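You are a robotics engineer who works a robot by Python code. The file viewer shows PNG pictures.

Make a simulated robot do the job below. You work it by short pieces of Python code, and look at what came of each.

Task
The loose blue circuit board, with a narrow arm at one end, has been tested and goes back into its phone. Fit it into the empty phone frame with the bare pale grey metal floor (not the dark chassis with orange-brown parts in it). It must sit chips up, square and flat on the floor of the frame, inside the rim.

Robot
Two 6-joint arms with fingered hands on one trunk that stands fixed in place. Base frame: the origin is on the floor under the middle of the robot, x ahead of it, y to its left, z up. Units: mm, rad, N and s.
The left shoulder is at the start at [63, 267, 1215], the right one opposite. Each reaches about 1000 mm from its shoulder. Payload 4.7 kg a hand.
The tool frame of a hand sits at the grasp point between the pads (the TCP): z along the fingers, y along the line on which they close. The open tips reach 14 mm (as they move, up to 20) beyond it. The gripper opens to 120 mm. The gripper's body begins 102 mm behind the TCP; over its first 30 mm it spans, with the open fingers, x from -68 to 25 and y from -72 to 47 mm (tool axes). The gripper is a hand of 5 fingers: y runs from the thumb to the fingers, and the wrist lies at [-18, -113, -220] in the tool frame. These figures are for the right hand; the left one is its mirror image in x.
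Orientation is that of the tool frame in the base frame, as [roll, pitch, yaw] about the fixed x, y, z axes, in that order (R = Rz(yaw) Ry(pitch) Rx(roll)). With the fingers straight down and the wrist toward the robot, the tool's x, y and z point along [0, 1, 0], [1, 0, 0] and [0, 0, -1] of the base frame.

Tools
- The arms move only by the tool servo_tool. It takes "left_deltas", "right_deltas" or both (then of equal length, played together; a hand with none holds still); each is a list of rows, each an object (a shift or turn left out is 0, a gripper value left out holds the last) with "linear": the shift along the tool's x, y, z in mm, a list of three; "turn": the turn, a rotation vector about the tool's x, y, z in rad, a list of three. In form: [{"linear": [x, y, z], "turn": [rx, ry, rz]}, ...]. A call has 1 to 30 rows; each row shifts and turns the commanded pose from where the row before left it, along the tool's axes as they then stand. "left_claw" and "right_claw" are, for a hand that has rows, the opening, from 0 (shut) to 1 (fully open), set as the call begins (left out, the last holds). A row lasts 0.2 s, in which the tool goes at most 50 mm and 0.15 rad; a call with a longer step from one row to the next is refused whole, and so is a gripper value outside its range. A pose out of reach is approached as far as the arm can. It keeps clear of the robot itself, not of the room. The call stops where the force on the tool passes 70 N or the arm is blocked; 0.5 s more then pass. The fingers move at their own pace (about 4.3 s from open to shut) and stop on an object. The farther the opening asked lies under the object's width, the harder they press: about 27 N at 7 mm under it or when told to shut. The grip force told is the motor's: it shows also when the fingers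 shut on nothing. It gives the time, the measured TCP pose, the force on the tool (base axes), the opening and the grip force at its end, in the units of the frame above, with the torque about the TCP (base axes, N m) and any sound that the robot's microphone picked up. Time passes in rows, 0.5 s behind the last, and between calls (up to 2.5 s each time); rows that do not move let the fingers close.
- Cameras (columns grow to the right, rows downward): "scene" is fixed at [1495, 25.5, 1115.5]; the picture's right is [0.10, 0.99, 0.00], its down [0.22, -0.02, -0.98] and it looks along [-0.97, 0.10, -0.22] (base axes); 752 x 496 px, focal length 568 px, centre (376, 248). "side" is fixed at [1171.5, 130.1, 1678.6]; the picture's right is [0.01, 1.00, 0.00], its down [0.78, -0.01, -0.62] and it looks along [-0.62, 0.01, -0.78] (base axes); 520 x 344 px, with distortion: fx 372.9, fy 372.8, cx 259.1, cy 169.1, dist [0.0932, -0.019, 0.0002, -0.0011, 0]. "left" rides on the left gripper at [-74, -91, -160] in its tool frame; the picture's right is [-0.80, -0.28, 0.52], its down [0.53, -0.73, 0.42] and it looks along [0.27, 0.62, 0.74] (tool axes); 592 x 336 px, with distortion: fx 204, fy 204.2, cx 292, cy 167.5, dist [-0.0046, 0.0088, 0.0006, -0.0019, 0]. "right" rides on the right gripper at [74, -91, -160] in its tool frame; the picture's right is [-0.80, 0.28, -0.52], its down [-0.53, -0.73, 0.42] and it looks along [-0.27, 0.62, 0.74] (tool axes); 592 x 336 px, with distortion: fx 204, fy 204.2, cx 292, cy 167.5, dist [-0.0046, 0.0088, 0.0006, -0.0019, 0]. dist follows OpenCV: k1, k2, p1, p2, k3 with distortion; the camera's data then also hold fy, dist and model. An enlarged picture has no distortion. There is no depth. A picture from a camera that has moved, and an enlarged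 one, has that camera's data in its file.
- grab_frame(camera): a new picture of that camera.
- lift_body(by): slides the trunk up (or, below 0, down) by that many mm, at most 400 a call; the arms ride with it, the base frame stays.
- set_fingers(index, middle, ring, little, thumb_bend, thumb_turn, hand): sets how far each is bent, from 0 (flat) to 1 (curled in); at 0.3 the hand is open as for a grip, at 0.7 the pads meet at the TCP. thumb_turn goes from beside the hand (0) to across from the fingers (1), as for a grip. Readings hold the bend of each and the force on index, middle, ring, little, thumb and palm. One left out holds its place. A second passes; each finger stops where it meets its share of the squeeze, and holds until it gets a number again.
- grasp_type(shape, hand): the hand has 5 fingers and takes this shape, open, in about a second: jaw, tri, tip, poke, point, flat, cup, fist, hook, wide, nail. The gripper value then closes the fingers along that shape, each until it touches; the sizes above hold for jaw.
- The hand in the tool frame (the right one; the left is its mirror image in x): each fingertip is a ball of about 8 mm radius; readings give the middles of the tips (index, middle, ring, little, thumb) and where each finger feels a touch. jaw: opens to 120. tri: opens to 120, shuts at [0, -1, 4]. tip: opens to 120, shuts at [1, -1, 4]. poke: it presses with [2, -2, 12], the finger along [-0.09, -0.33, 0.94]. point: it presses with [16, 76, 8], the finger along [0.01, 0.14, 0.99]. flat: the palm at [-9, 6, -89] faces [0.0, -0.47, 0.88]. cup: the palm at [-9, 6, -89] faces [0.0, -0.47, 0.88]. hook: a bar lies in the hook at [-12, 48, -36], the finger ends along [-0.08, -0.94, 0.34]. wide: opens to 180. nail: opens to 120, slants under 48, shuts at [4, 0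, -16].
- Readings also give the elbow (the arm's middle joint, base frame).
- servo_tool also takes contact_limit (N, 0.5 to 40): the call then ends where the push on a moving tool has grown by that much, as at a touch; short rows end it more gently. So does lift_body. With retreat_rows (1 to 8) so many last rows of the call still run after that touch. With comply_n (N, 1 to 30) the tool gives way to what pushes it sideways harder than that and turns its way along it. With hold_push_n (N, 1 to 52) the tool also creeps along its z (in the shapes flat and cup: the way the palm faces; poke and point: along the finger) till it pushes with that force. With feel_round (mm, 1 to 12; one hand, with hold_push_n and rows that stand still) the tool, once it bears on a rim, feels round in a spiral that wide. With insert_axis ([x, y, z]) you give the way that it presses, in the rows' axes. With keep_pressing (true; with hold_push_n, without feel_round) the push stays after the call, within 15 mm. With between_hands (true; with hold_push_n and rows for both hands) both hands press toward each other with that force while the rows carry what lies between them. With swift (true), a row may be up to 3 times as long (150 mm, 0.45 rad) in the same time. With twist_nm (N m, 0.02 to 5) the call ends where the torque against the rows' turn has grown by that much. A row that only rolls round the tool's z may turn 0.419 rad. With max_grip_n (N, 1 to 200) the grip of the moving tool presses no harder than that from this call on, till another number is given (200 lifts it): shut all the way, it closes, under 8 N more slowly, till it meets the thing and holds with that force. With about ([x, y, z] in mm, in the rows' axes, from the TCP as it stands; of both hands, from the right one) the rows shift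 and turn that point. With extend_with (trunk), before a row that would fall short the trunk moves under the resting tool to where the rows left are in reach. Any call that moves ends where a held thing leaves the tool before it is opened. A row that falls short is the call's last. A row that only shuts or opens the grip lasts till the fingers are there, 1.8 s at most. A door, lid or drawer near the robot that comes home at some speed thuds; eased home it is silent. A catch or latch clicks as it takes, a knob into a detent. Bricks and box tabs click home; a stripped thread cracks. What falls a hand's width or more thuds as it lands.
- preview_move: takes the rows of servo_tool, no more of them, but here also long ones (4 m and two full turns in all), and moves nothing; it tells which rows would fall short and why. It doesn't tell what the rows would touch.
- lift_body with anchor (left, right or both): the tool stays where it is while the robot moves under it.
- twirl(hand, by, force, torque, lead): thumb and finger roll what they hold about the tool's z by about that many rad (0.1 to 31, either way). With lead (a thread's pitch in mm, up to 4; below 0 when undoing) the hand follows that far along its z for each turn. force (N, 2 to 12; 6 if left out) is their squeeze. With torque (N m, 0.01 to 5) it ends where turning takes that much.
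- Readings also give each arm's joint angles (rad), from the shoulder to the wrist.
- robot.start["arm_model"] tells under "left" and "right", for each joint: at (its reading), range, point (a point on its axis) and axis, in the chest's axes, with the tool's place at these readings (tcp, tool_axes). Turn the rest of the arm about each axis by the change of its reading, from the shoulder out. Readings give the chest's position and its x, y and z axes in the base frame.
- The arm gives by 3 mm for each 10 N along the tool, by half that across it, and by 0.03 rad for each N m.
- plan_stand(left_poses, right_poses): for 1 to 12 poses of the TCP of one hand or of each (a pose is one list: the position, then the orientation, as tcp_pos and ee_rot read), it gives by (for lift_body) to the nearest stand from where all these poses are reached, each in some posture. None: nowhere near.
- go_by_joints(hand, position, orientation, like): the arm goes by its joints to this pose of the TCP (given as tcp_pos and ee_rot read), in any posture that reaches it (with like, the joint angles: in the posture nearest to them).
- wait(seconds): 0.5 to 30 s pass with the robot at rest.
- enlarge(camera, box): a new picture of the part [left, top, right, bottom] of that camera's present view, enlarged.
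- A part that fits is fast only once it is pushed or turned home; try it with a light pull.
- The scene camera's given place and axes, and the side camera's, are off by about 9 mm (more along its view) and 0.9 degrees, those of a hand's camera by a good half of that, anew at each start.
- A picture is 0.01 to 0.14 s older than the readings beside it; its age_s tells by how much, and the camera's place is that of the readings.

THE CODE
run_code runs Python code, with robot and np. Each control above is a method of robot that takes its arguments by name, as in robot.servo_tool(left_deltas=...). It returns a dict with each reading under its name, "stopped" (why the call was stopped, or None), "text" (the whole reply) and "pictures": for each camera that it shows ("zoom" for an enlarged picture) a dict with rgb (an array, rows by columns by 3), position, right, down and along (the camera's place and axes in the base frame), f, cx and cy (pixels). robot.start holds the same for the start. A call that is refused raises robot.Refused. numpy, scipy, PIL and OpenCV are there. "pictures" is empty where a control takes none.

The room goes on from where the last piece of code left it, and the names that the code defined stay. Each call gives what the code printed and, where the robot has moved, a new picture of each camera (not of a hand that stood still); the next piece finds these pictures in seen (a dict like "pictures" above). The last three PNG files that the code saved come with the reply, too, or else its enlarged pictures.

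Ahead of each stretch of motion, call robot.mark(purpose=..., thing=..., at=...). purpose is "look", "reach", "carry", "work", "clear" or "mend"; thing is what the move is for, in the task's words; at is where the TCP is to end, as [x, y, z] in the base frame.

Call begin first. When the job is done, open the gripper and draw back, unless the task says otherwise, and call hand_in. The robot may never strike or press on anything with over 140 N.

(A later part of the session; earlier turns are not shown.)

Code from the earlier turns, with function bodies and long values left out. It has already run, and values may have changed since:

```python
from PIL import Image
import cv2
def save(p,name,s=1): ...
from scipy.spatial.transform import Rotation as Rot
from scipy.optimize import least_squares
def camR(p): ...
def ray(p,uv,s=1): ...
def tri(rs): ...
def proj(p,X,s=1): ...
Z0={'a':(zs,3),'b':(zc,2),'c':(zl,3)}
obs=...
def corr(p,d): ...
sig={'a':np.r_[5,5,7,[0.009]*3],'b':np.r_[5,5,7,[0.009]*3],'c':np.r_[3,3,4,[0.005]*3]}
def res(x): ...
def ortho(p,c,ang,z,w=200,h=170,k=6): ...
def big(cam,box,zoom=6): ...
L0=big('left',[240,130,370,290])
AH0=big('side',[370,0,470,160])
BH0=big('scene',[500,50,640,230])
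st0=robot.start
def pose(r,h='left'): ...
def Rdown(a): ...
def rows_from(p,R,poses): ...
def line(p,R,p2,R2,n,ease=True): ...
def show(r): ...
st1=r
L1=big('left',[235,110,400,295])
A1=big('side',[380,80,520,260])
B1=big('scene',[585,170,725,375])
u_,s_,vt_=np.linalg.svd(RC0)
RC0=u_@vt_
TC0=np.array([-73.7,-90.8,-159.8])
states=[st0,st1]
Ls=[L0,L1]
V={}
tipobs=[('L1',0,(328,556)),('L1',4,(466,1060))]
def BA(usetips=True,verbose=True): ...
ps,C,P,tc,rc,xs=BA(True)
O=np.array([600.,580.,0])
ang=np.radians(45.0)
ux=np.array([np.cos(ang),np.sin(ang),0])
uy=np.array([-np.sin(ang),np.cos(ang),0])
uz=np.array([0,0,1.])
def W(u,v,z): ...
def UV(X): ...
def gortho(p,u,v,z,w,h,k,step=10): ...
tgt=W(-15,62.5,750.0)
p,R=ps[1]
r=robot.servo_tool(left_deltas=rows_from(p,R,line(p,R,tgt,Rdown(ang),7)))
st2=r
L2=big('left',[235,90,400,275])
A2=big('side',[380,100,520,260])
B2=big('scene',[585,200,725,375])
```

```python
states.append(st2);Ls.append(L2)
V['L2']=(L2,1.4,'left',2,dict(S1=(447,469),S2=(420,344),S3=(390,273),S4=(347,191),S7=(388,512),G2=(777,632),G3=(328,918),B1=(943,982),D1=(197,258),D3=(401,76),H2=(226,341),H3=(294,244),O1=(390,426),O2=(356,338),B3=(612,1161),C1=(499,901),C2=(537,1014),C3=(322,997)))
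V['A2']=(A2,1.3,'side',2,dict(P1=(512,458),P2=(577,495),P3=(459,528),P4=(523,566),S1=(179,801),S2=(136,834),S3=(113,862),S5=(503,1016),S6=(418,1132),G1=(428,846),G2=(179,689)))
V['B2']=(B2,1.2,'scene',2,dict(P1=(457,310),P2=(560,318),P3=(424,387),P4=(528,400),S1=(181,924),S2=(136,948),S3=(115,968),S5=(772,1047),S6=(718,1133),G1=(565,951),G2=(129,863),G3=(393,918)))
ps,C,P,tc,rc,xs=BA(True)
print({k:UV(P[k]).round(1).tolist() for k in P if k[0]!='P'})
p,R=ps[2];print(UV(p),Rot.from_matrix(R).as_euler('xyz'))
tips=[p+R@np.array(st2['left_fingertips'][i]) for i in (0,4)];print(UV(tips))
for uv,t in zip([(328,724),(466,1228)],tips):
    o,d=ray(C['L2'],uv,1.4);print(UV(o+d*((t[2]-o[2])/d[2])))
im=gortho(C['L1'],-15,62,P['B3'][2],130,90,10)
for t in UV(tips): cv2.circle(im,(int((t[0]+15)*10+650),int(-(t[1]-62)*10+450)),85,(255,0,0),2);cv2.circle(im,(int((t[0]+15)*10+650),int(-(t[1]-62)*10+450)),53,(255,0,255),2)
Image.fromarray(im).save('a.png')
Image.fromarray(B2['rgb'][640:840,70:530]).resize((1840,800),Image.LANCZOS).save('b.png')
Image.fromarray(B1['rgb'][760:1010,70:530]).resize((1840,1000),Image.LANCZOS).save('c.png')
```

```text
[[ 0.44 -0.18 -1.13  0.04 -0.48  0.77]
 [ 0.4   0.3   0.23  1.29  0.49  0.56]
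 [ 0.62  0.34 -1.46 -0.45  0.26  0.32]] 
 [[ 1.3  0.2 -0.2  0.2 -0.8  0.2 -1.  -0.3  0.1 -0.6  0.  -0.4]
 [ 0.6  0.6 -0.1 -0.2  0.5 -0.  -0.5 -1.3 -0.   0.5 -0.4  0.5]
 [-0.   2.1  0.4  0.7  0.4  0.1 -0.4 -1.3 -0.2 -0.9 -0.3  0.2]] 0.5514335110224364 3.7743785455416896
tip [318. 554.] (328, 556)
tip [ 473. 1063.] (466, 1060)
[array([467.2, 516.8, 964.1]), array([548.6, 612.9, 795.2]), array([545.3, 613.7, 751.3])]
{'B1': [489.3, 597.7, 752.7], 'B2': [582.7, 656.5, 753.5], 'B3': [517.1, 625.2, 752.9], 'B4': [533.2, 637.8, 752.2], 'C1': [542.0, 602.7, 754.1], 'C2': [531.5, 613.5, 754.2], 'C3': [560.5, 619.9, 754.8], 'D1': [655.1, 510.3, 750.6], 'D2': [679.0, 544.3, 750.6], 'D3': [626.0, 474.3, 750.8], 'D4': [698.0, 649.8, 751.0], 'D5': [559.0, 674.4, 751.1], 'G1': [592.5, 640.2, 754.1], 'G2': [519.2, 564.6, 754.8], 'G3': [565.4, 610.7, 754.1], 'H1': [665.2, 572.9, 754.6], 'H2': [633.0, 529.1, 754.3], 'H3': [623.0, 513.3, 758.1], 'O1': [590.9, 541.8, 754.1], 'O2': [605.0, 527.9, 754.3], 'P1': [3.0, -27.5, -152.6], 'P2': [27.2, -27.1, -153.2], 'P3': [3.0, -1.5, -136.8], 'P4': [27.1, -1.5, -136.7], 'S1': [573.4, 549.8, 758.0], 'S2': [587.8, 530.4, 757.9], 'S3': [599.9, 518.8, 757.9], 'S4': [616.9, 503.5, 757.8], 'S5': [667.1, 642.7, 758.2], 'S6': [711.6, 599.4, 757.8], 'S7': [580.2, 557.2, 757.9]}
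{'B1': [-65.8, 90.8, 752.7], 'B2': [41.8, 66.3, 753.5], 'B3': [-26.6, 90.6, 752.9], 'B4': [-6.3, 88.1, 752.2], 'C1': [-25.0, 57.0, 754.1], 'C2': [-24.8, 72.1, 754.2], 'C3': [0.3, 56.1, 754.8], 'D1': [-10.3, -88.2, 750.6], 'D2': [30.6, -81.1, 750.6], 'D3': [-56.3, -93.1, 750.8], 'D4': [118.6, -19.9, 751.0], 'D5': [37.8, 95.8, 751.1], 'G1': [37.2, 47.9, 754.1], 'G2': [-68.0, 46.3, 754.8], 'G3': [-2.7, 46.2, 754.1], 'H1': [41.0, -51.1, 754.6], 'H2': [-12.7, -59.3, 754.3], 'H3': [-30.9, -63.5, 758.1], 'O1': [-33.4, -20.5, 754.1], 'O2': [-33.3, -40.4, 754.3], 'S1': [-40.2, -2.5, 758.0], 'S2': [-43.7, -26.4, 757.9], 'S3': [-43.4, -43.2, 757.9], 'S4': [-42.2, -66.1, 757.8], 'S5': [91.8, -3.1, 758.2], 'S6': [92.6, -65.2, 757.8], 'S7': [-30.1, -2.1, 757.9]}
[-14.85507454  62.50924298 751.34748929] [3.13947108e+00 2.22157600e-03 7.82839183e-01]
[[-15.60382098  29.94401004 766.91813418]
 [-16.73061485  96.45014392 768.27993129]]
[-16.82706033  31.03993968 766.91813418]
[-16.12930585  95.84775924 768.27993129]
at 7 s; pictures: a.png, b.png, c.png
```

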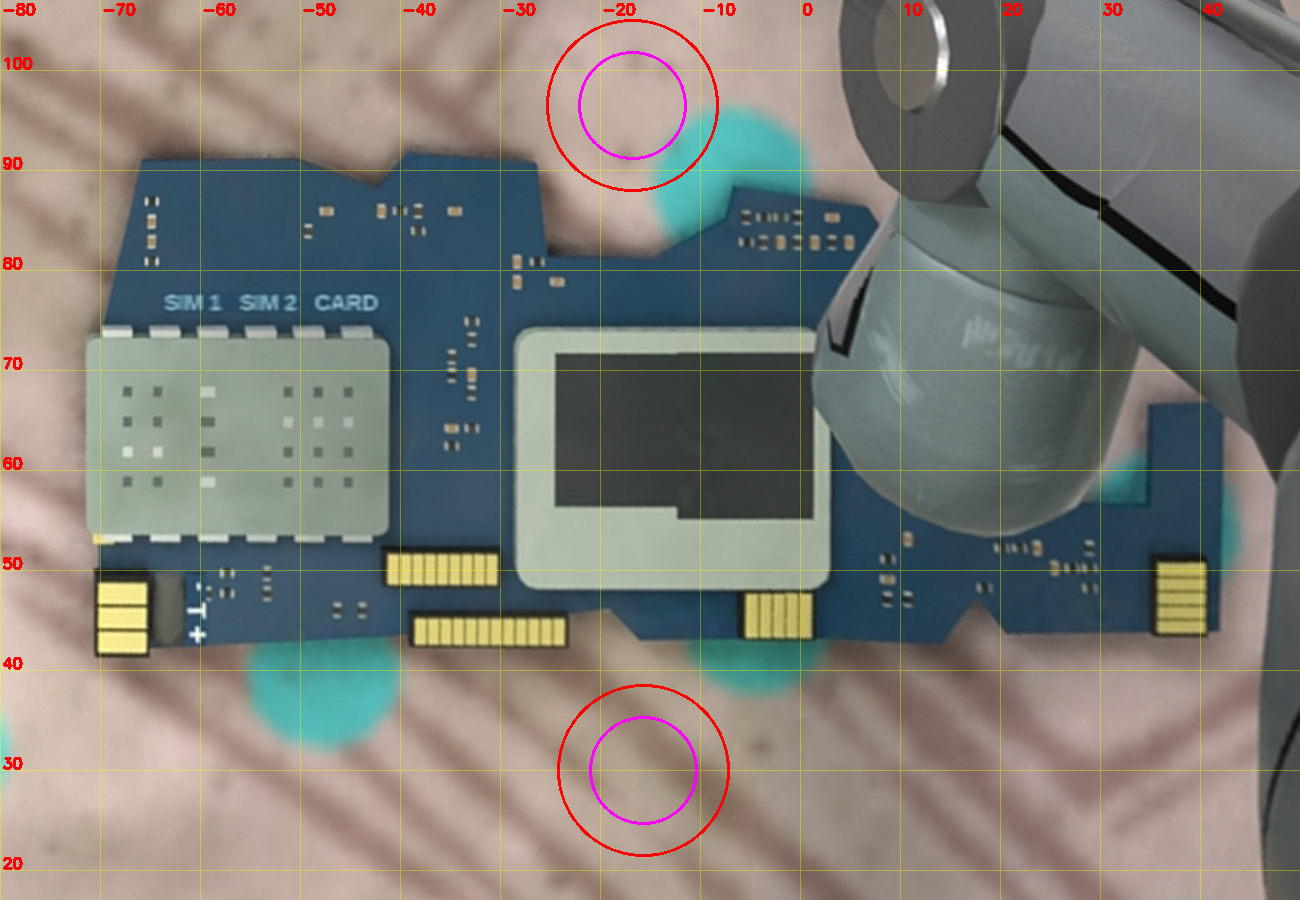

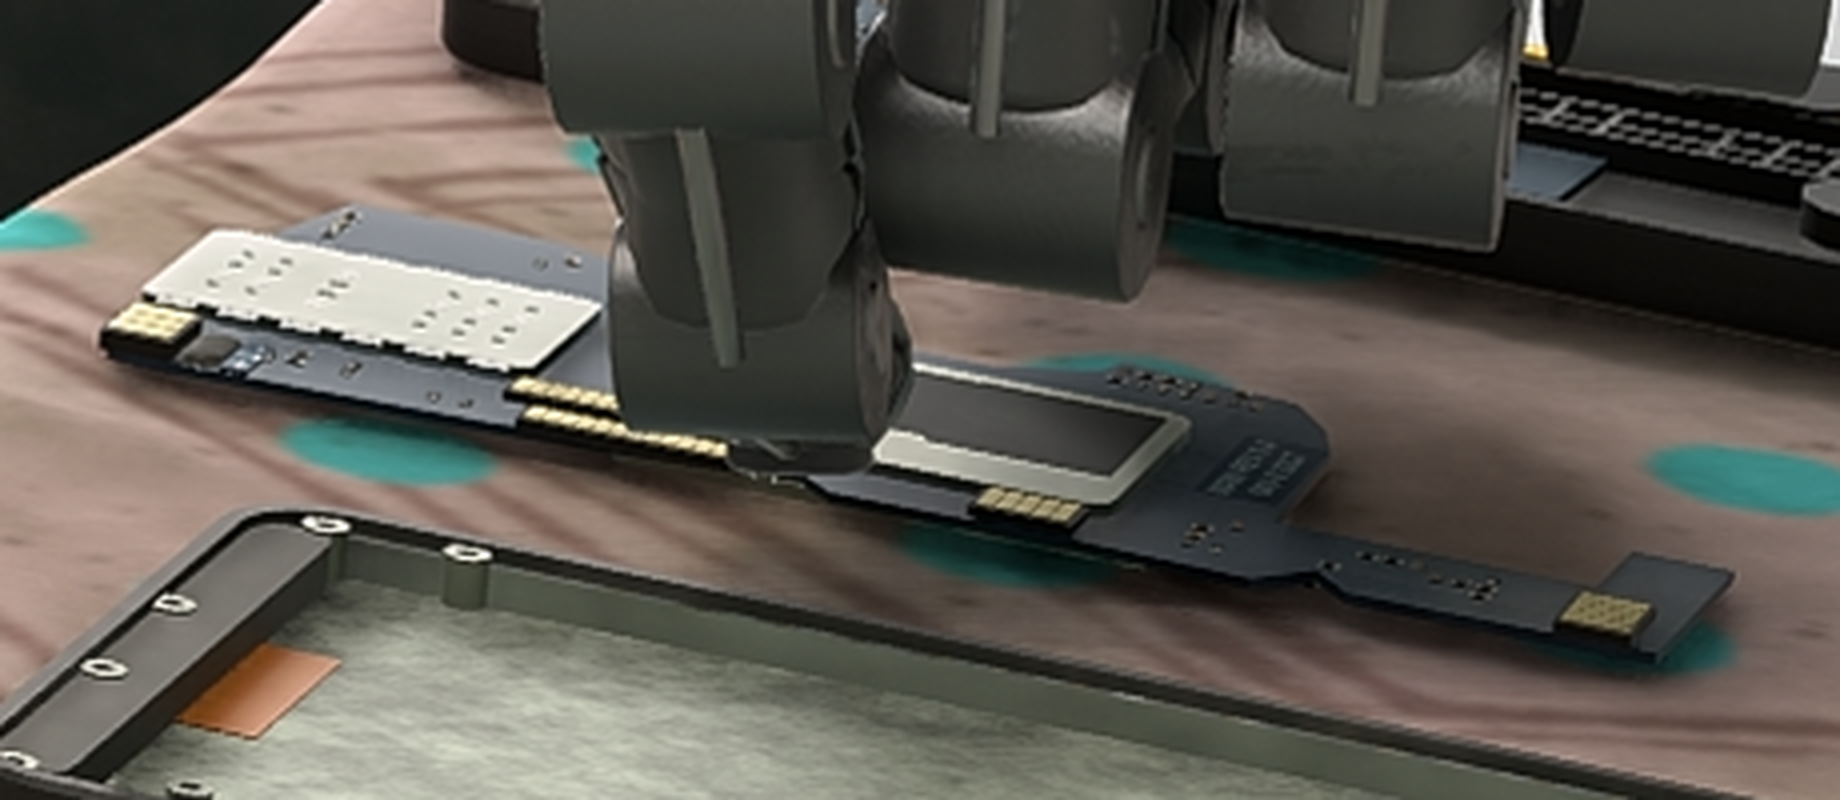

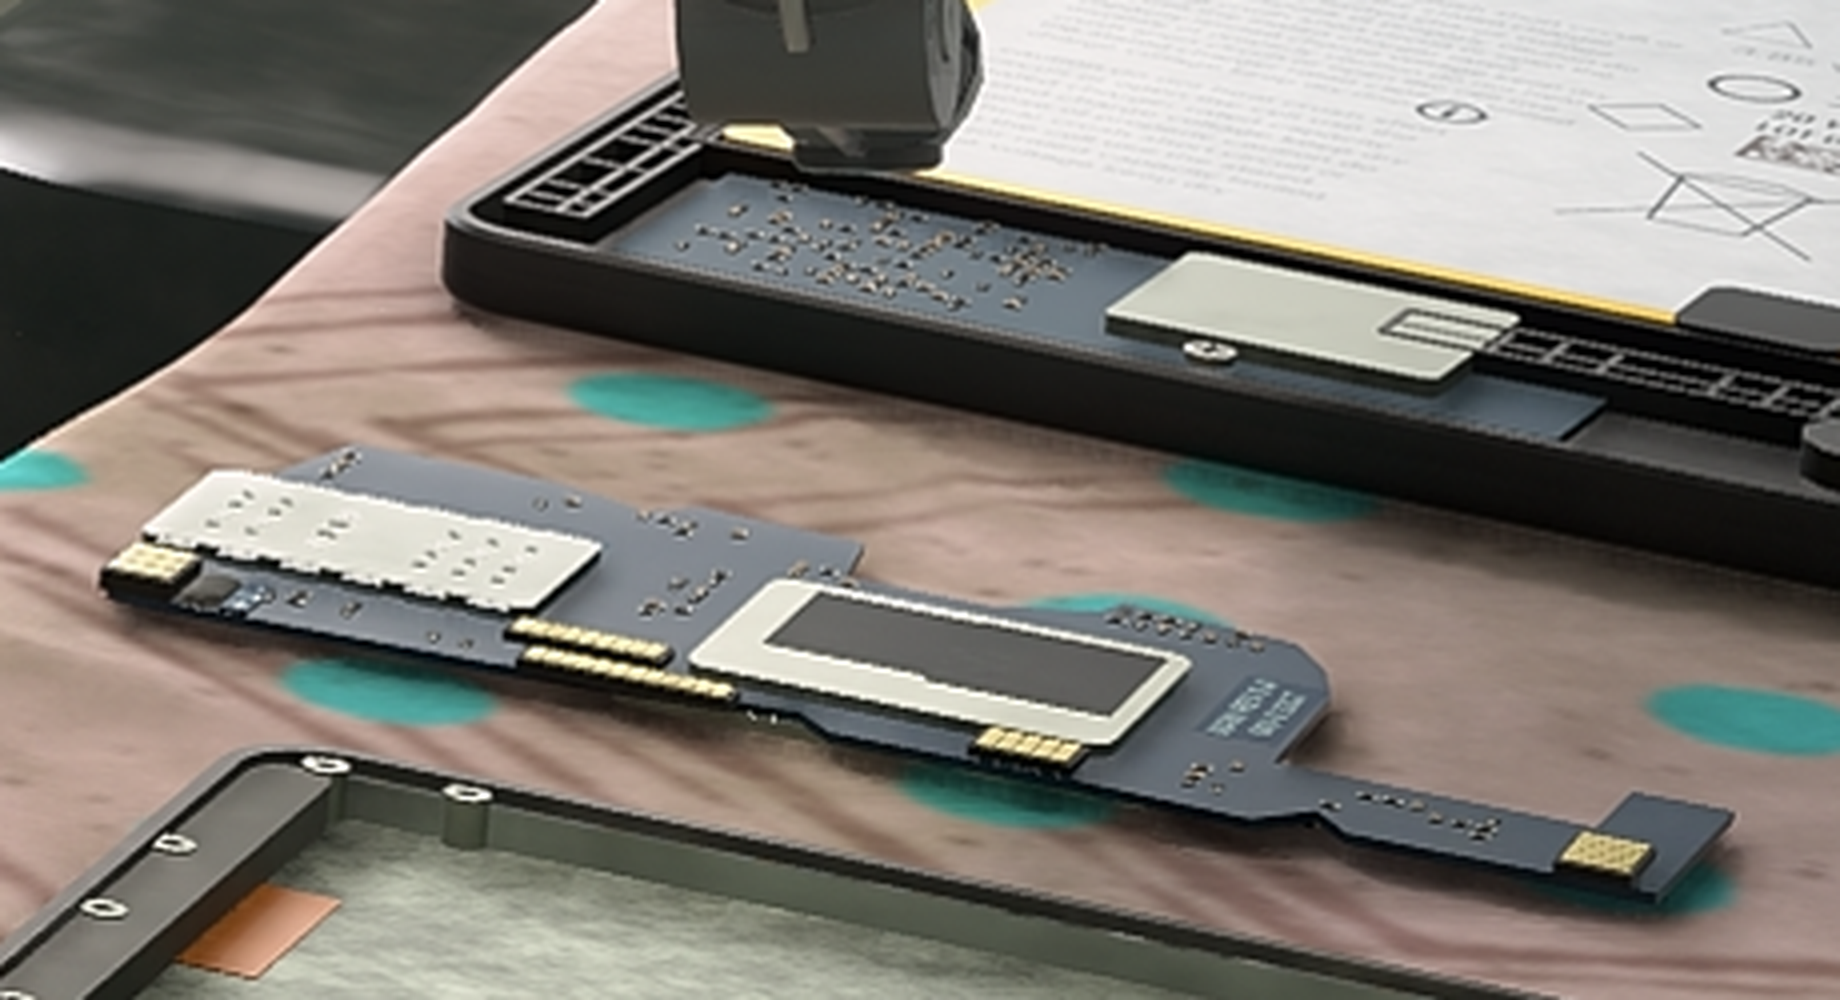

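```python
robot.mark(purpose='reach',thing='blue circuit board',at=W(-15,62,743).tolist())
rows=[{'linear':[0,0.3,2.5]},{'linear':[0,0.3,2.5]}]+[{'linear':[0,0,1.0]}]*7
r=robot.servo_tool(left_deltas=rows,contact_limit=2.5); show(r)
st3=r
L3=big('left',[235,90,400,275]);B3=big('scene',[585,290,705,370])
save(L3,'a.png',1.4);save(B3,'b.png',2)
print(UV(pose(r)[0]))
```

```text
stopped: stopped in row 7 (left hand): the force on the tool changed by as much as was asked; the commanded pose now lies on the row's line, as far along as the tool got
t: 8.6
left_tcp_pos: [544.9, 613.9, 745.1]
left_ee_rot: [3.138, 0.002, 0.783]
left_wrist_force: [-0.3, 0.0, 1.5]
left_moment: [-0.03, -0.07, 0.04]
left_width: 48.3
left_grasp_force: 0.0
left_shape: nail
left_bend: [0.63, 0.93, 0.95, 0.96, 0.42, 1.0]
left_finger forces: [2.0, 0.1, 0.1, 0.0, 0.1, 0.0]
left_fingertips: [[-0.7, 32.6, -15.5], [11.0, -3.6, -56.7], [28.5, -8.7, -65.8], [44.0, -10.1, -73.7], [-2.0, -33.9, -17.0]]
left_touch: [[-5.5, 29.1, -5.6], -, -, -, -]
left_joint angles: [0.168, 0.979, 0.0, 1.278, 1.531, -1.222, -1.086]
left_elbow: [162.8, 616.4, 985.1]
left joints allow a turn about the tool's z of: [1.222, -2.618]
trunk travel left (down, up): [-691.0, 249.0]
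stopped in row 7 (left hand): the force on the tool changed by as much as was asked; the commanded pose now lies on the row's line, as far along as the tool got
[-14.99066376  62.93250353 745.1       ]
at 9 s; pictures: scene, left, side, a.png, b.png
```

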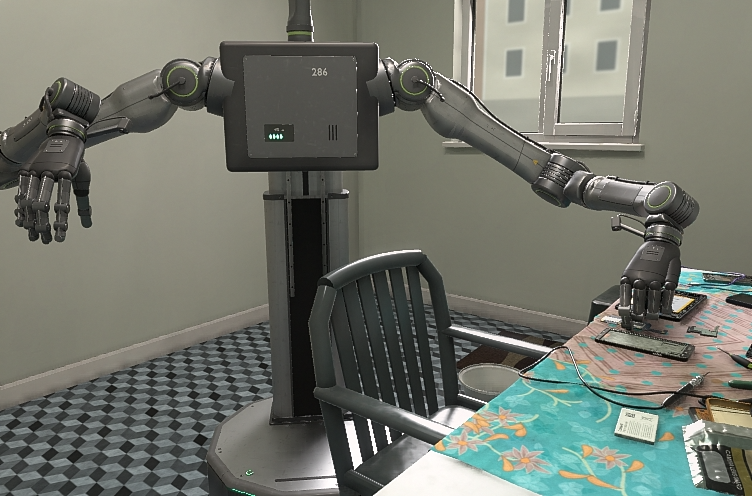

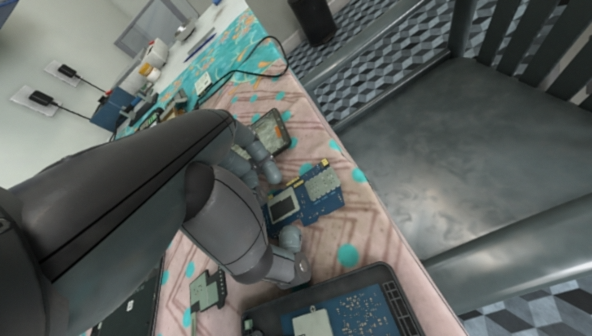

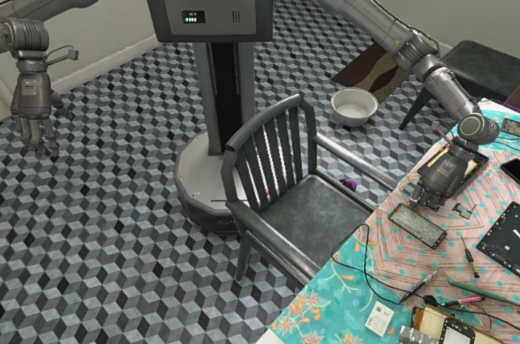

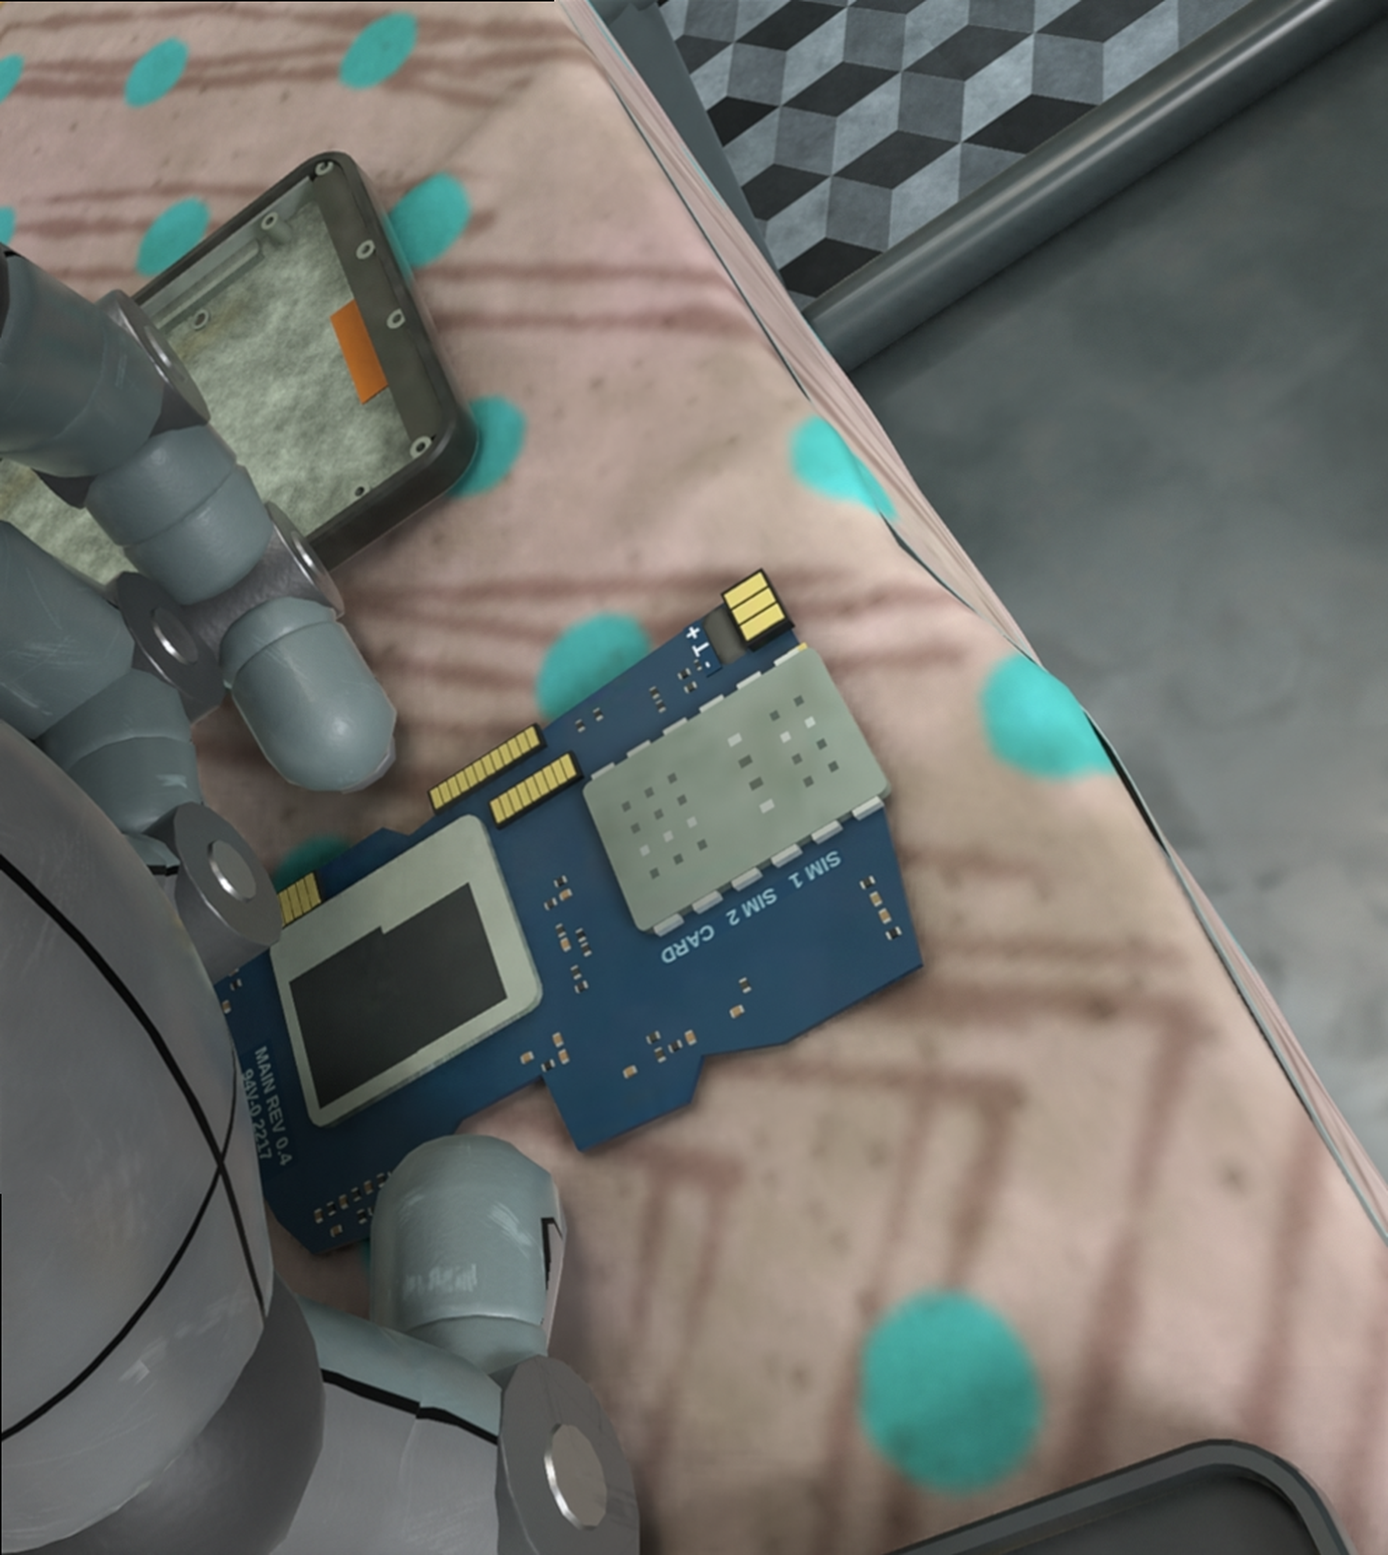

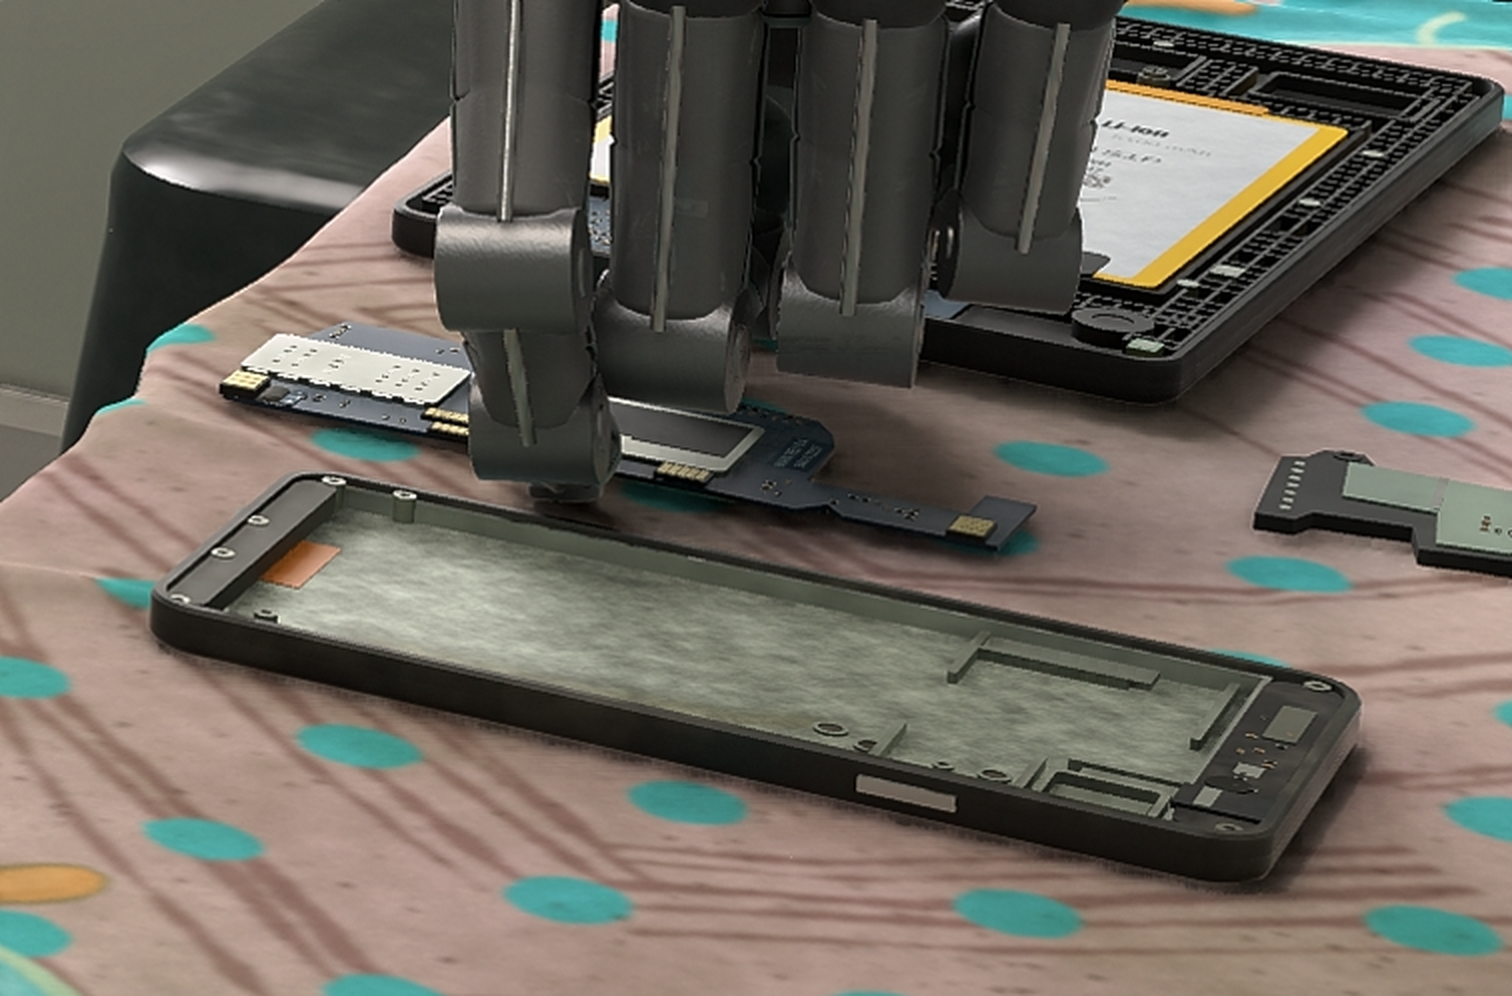

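```python
robot.mark(purpose='reach',thing='blue circuit board',at=W(-15,62.3,744.3).tolist())
r=robot.servo_tool(left_deltas=[{'turn':[-0.006,0,0]}]*2+[{}],about=[0,29,-5.6],hold_push_n=3); show(r)
print(UV(pose(r)[0]))
```

```text
stopped: None
t: 9.4
left_tcp_pos: [545.1, 613.9, 744.7]
left_ee_rot: [3.13, -0.004, 0.783]
left_wrist_force: [-0.3, -0.6, 3.1]
left_moment: [-0.09, -0.06, 0.0]
left_width: 48.3
left_grasp_force: 0.0
left_shape: nail
left_bend: [0.63, 0.93, 0.95, 0.96, 0.42, 1.0]
left_finger forces: [2.5, 0.0, 0.0, 0.1, 0.0, 0.1]
left_fingertips: [[-1.8, 33.1, -14.8], [11.0, -3.6, -56.7], [28.5, -8.7, -65.8], [44.0, -10.1, -73.7], [-2.0, -33.9, -17.0]]
left_touch: [[-6.1, 29.3, -6.8], -, -, -, -]
left_joint angles: [0.162, 0.979, 0.0, 1.278, 1.539, -1.213, -1.093]
left_elbow: [156.9, 616.2, 987.6]
left joints allow a turn about the tool's z of: [1.222, -2.618]
trunk travel left (down, up): [-691.0, 249.0]
[-14.8492424   62.79108217 744.7       ]
at 9 s; pictures: scene, side
```

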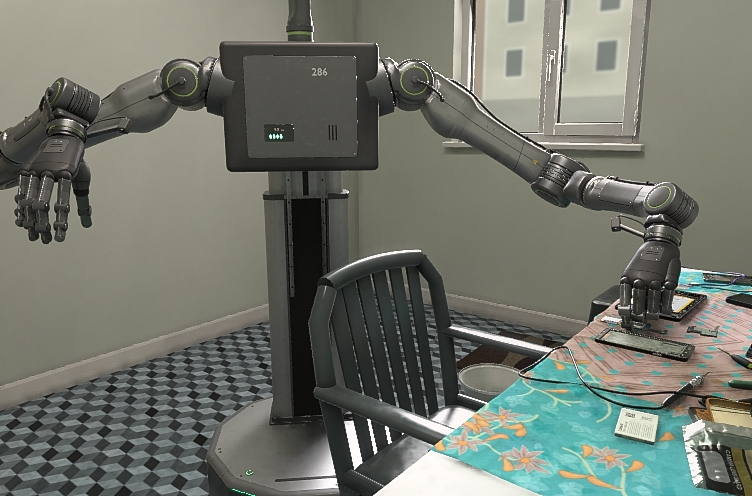

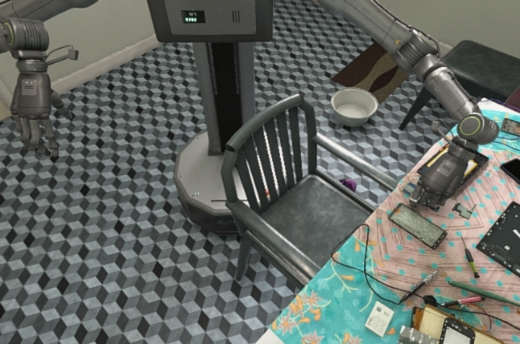

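```python
st4=r
L4=big('left',[240,150,330,275]);save(L4,'a.png',2)
```

```text
at 9 s; pictures: a.png
```

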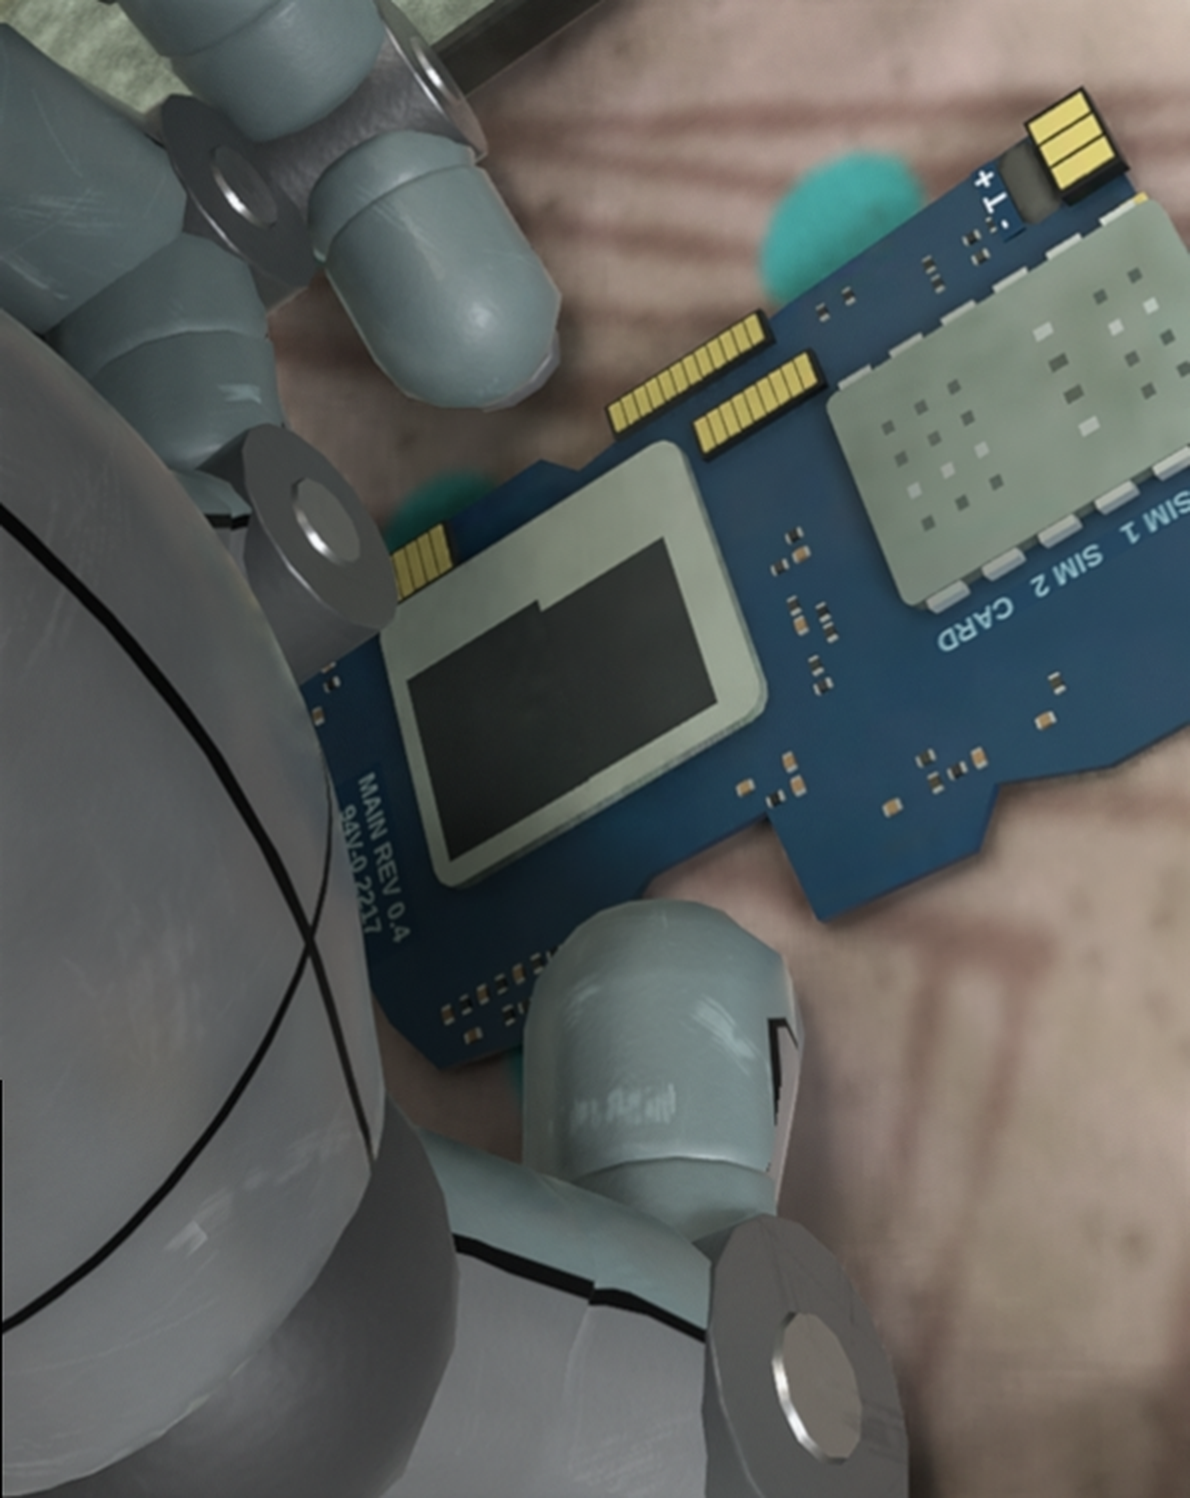

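```python
r=robot.servo_tool(left_deltas=[{'turn':[-0.008,0,0]}]*2+[{}],about=[0,29,-6],hold_push_n=3); show(r)
print(UV(pose(r)[0]))
if r['left_finger forces'][4]>0.4:
    r=robot.servo_tool(left_deltas=[{}]*3,left_claw=0,max_grip_n=5,hold_push_n=3); show(r)
    print(UV(pose(r)[0]))
st5=r
L5=big('left',[235,90,400,275]);B5=big('scene',[585,290,705,370])
save(L5,'a.png',1.4);save(B5,'b.png',2)
```

```text
stopped: None
t: 10.2
left_tcp_pos: [545.0, 613.9, 744.8]
left_ee_rot: [3.113, 0.002, 0.781]
left_wrist_force: [0.3, -1.4, 3.2]
left_moment: [-0.05, -0.04, 0.0]
left_width: 48.5
left_grasp_force: 0.0
left_shape: nail
left_bend: [0.63, 0.93, 0.95, 0.96, 0.42, 1.0]
left_finger forces: [2.8, 0.1, 0.1, 0.0, 0.2, 0.0]
left_fingertips: [[-0.6, 31.5, -14.8], [11.0, -3.6, -56.7], [28.5, -8.7, -65.8], [44.0, -10.1, -73.7], [-2.0, -33.9, -17.0]]
left_touch: [[-5.7, 28.4, -6.0], -, -, -, -]
left_joint angles: [0.161, 0.981, 0.0, 1.269, 1.562, -1.208, -1.108]
left_elbow: [159.7, 617.8, 984.0]
left joints allow a turn about the tool's z of: [1.222, -2.618]
trunk travel left (down, up): [-691.0, 249.0]
[-14.91995308  62.86179285 744.8       ]
at 10 s; pictures: scene, side, a.png, b.png
```

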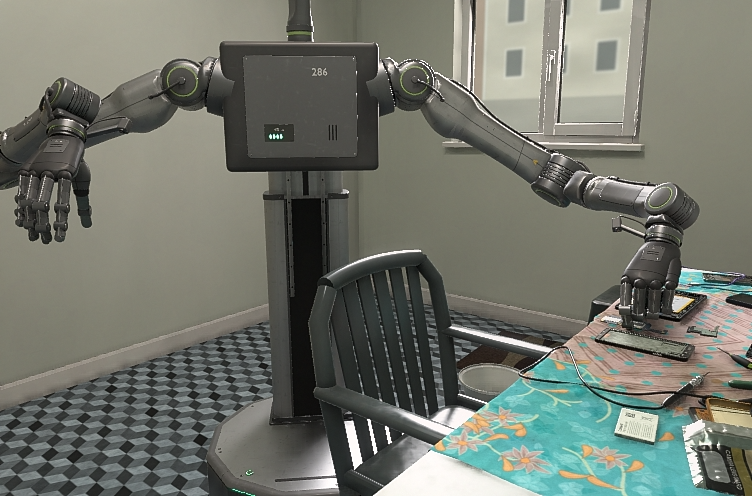

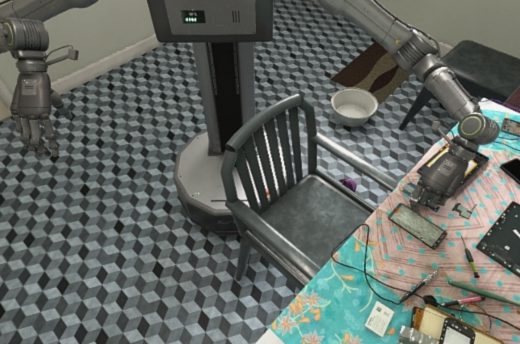

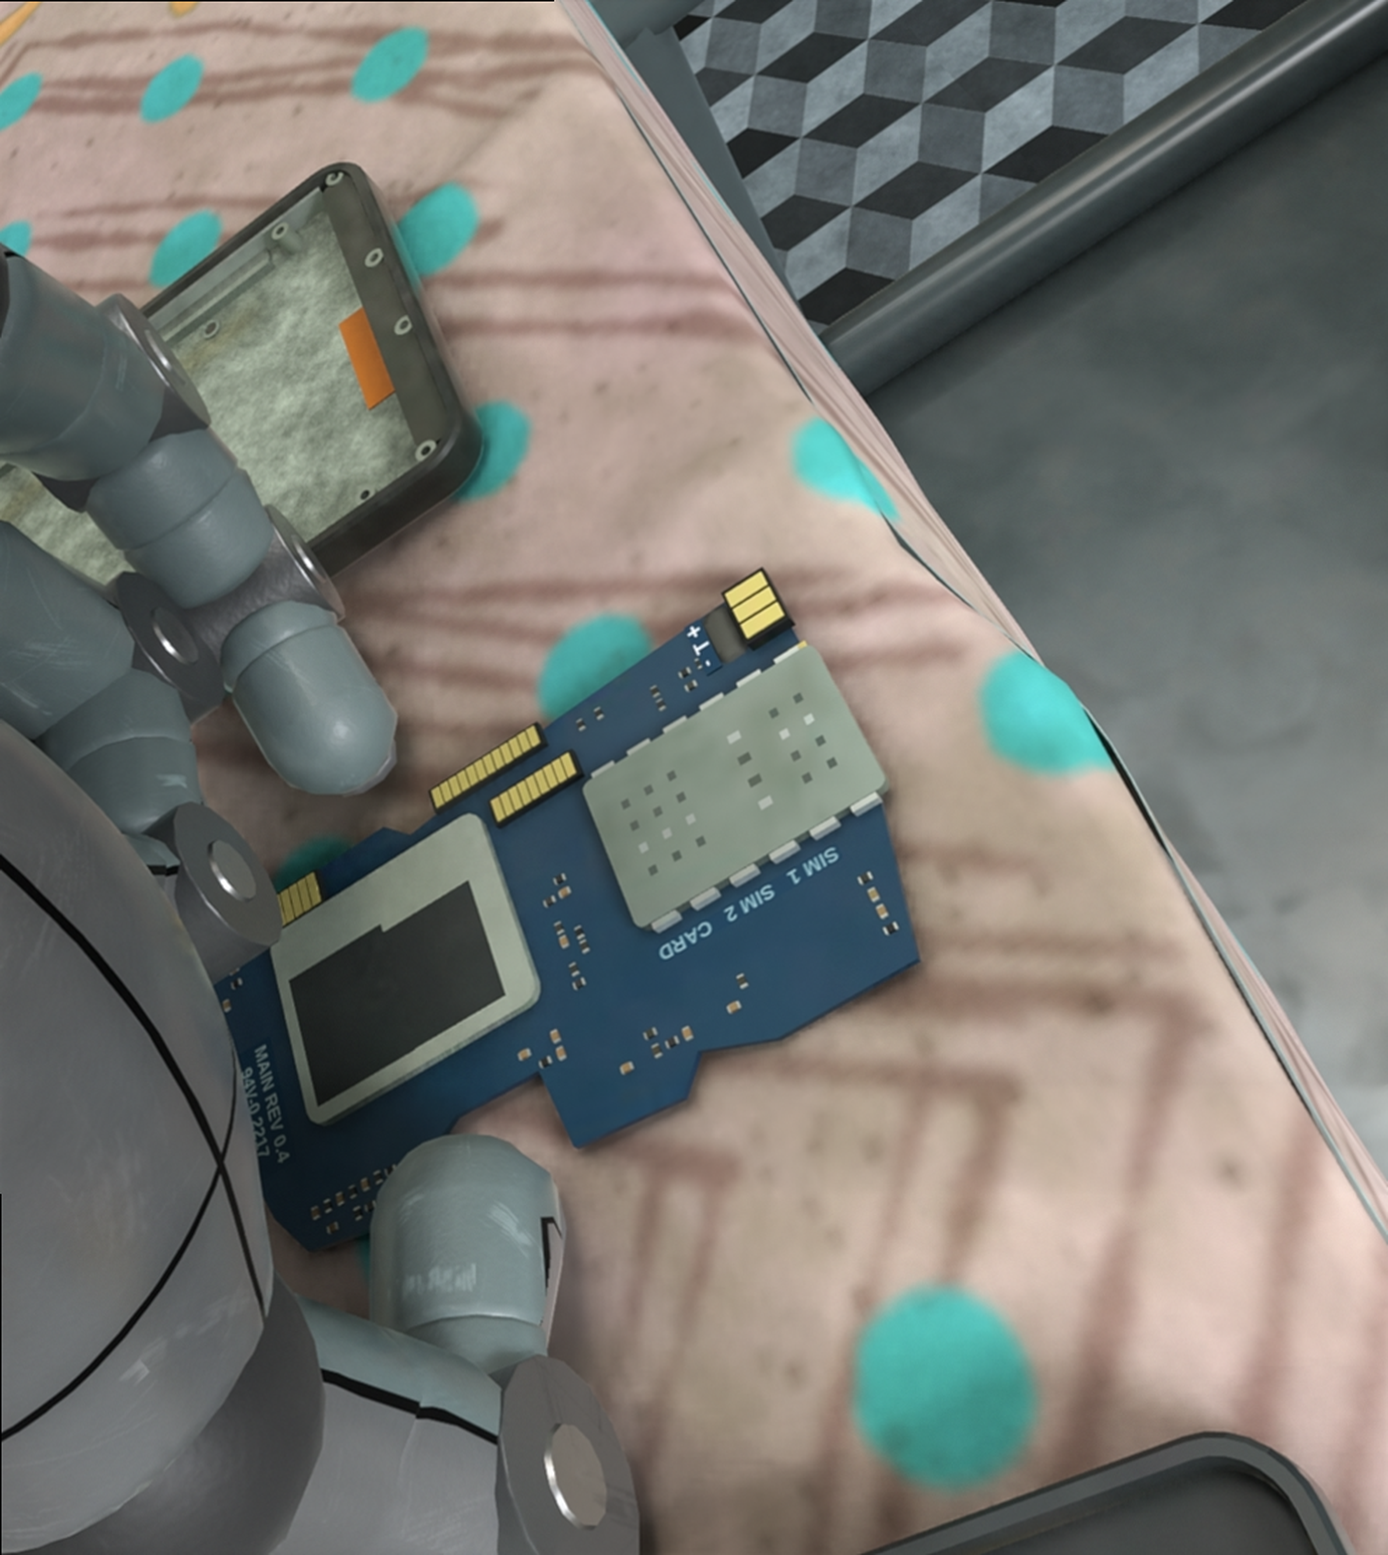

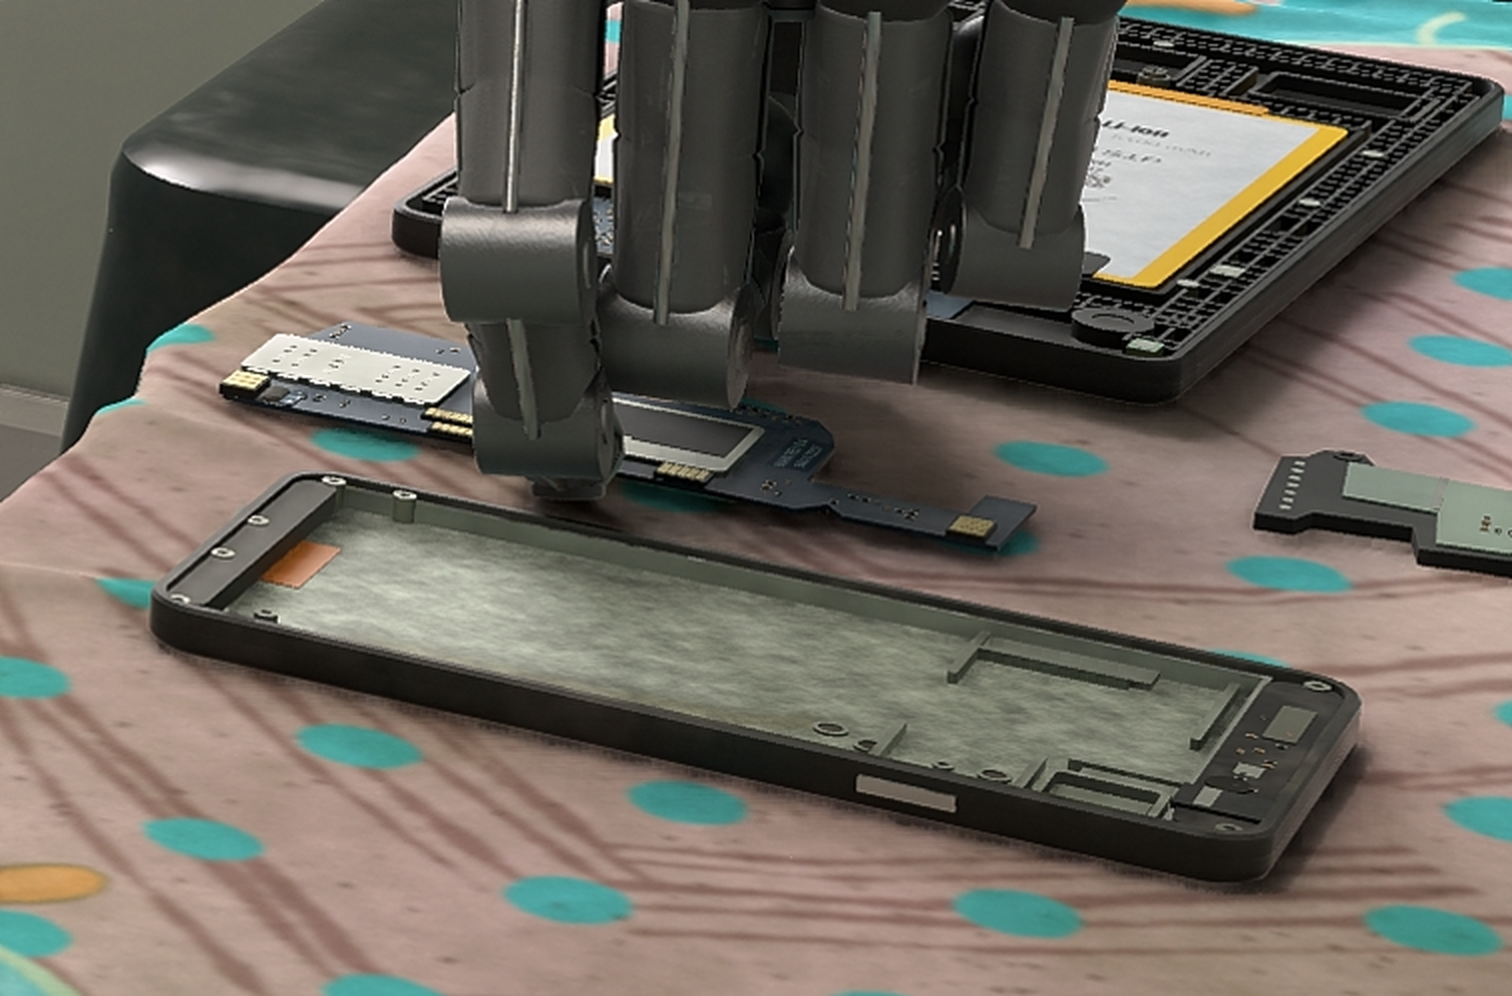

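```python
r=robot.servo_tool(left_deltas=[{}]*4,left_claw=0,max_grip_n=5,hold_push_n=3); show(r)
print(UV(pose(r)[0]))
st6=r
L6=big('left',[235,90,400,275]);B6=big('scene',[585,290,705,370])
save(L6,'a.png',1.4);save(B6,'b.png',2)
```

```text
stopped: None
t: 11.9
left_tcp_pos: [544.9, 612.7, 743.9]
left_ee_rot: [3.114, 0.0, 0.783]
left_wrist_force: [0.3, -0.4, 4.0]
left_mean force: [0.02, 0.53, 3.08]
left_moment: [-0.04, 0.04, 0.01]
left_width: 39.8
left_grasp_force: 4.8
left_shape: nail
left_bend: [0.67, 0.99, 1.0, 1.0, 0.48, 1.0]
left_finger forces: [6.7, 0.0, 0.1, 0.1, 5.8, 0.0]
left_fingertips: [[-2.2, 29.0, -14.8], [11.2, -4.3, -66.6], [28.3, -7.9, -74.8], [43.0, -8.0, -81.2], [-1.7, -30.1, -16.1]]
left_touch: [[0.9, 24.3, -6.7], -, -, -, [-4.1, -25.4, -7.7]]
left_joint angles: [0.161, 0.983, 0.0, 1.269, 1.559, -1.208, -1.108]
left_elbow: [161.2, 621.1, 985.9]
left joints allow a turn about the tool's z of: [1.222, -2.618]
trunk travel left (down, up): [-691.0, 249.0]
[-15.8391919   62.08397539 743.9       ]
at 12 s; pictures: scene, left, side, a.png, b.png
```

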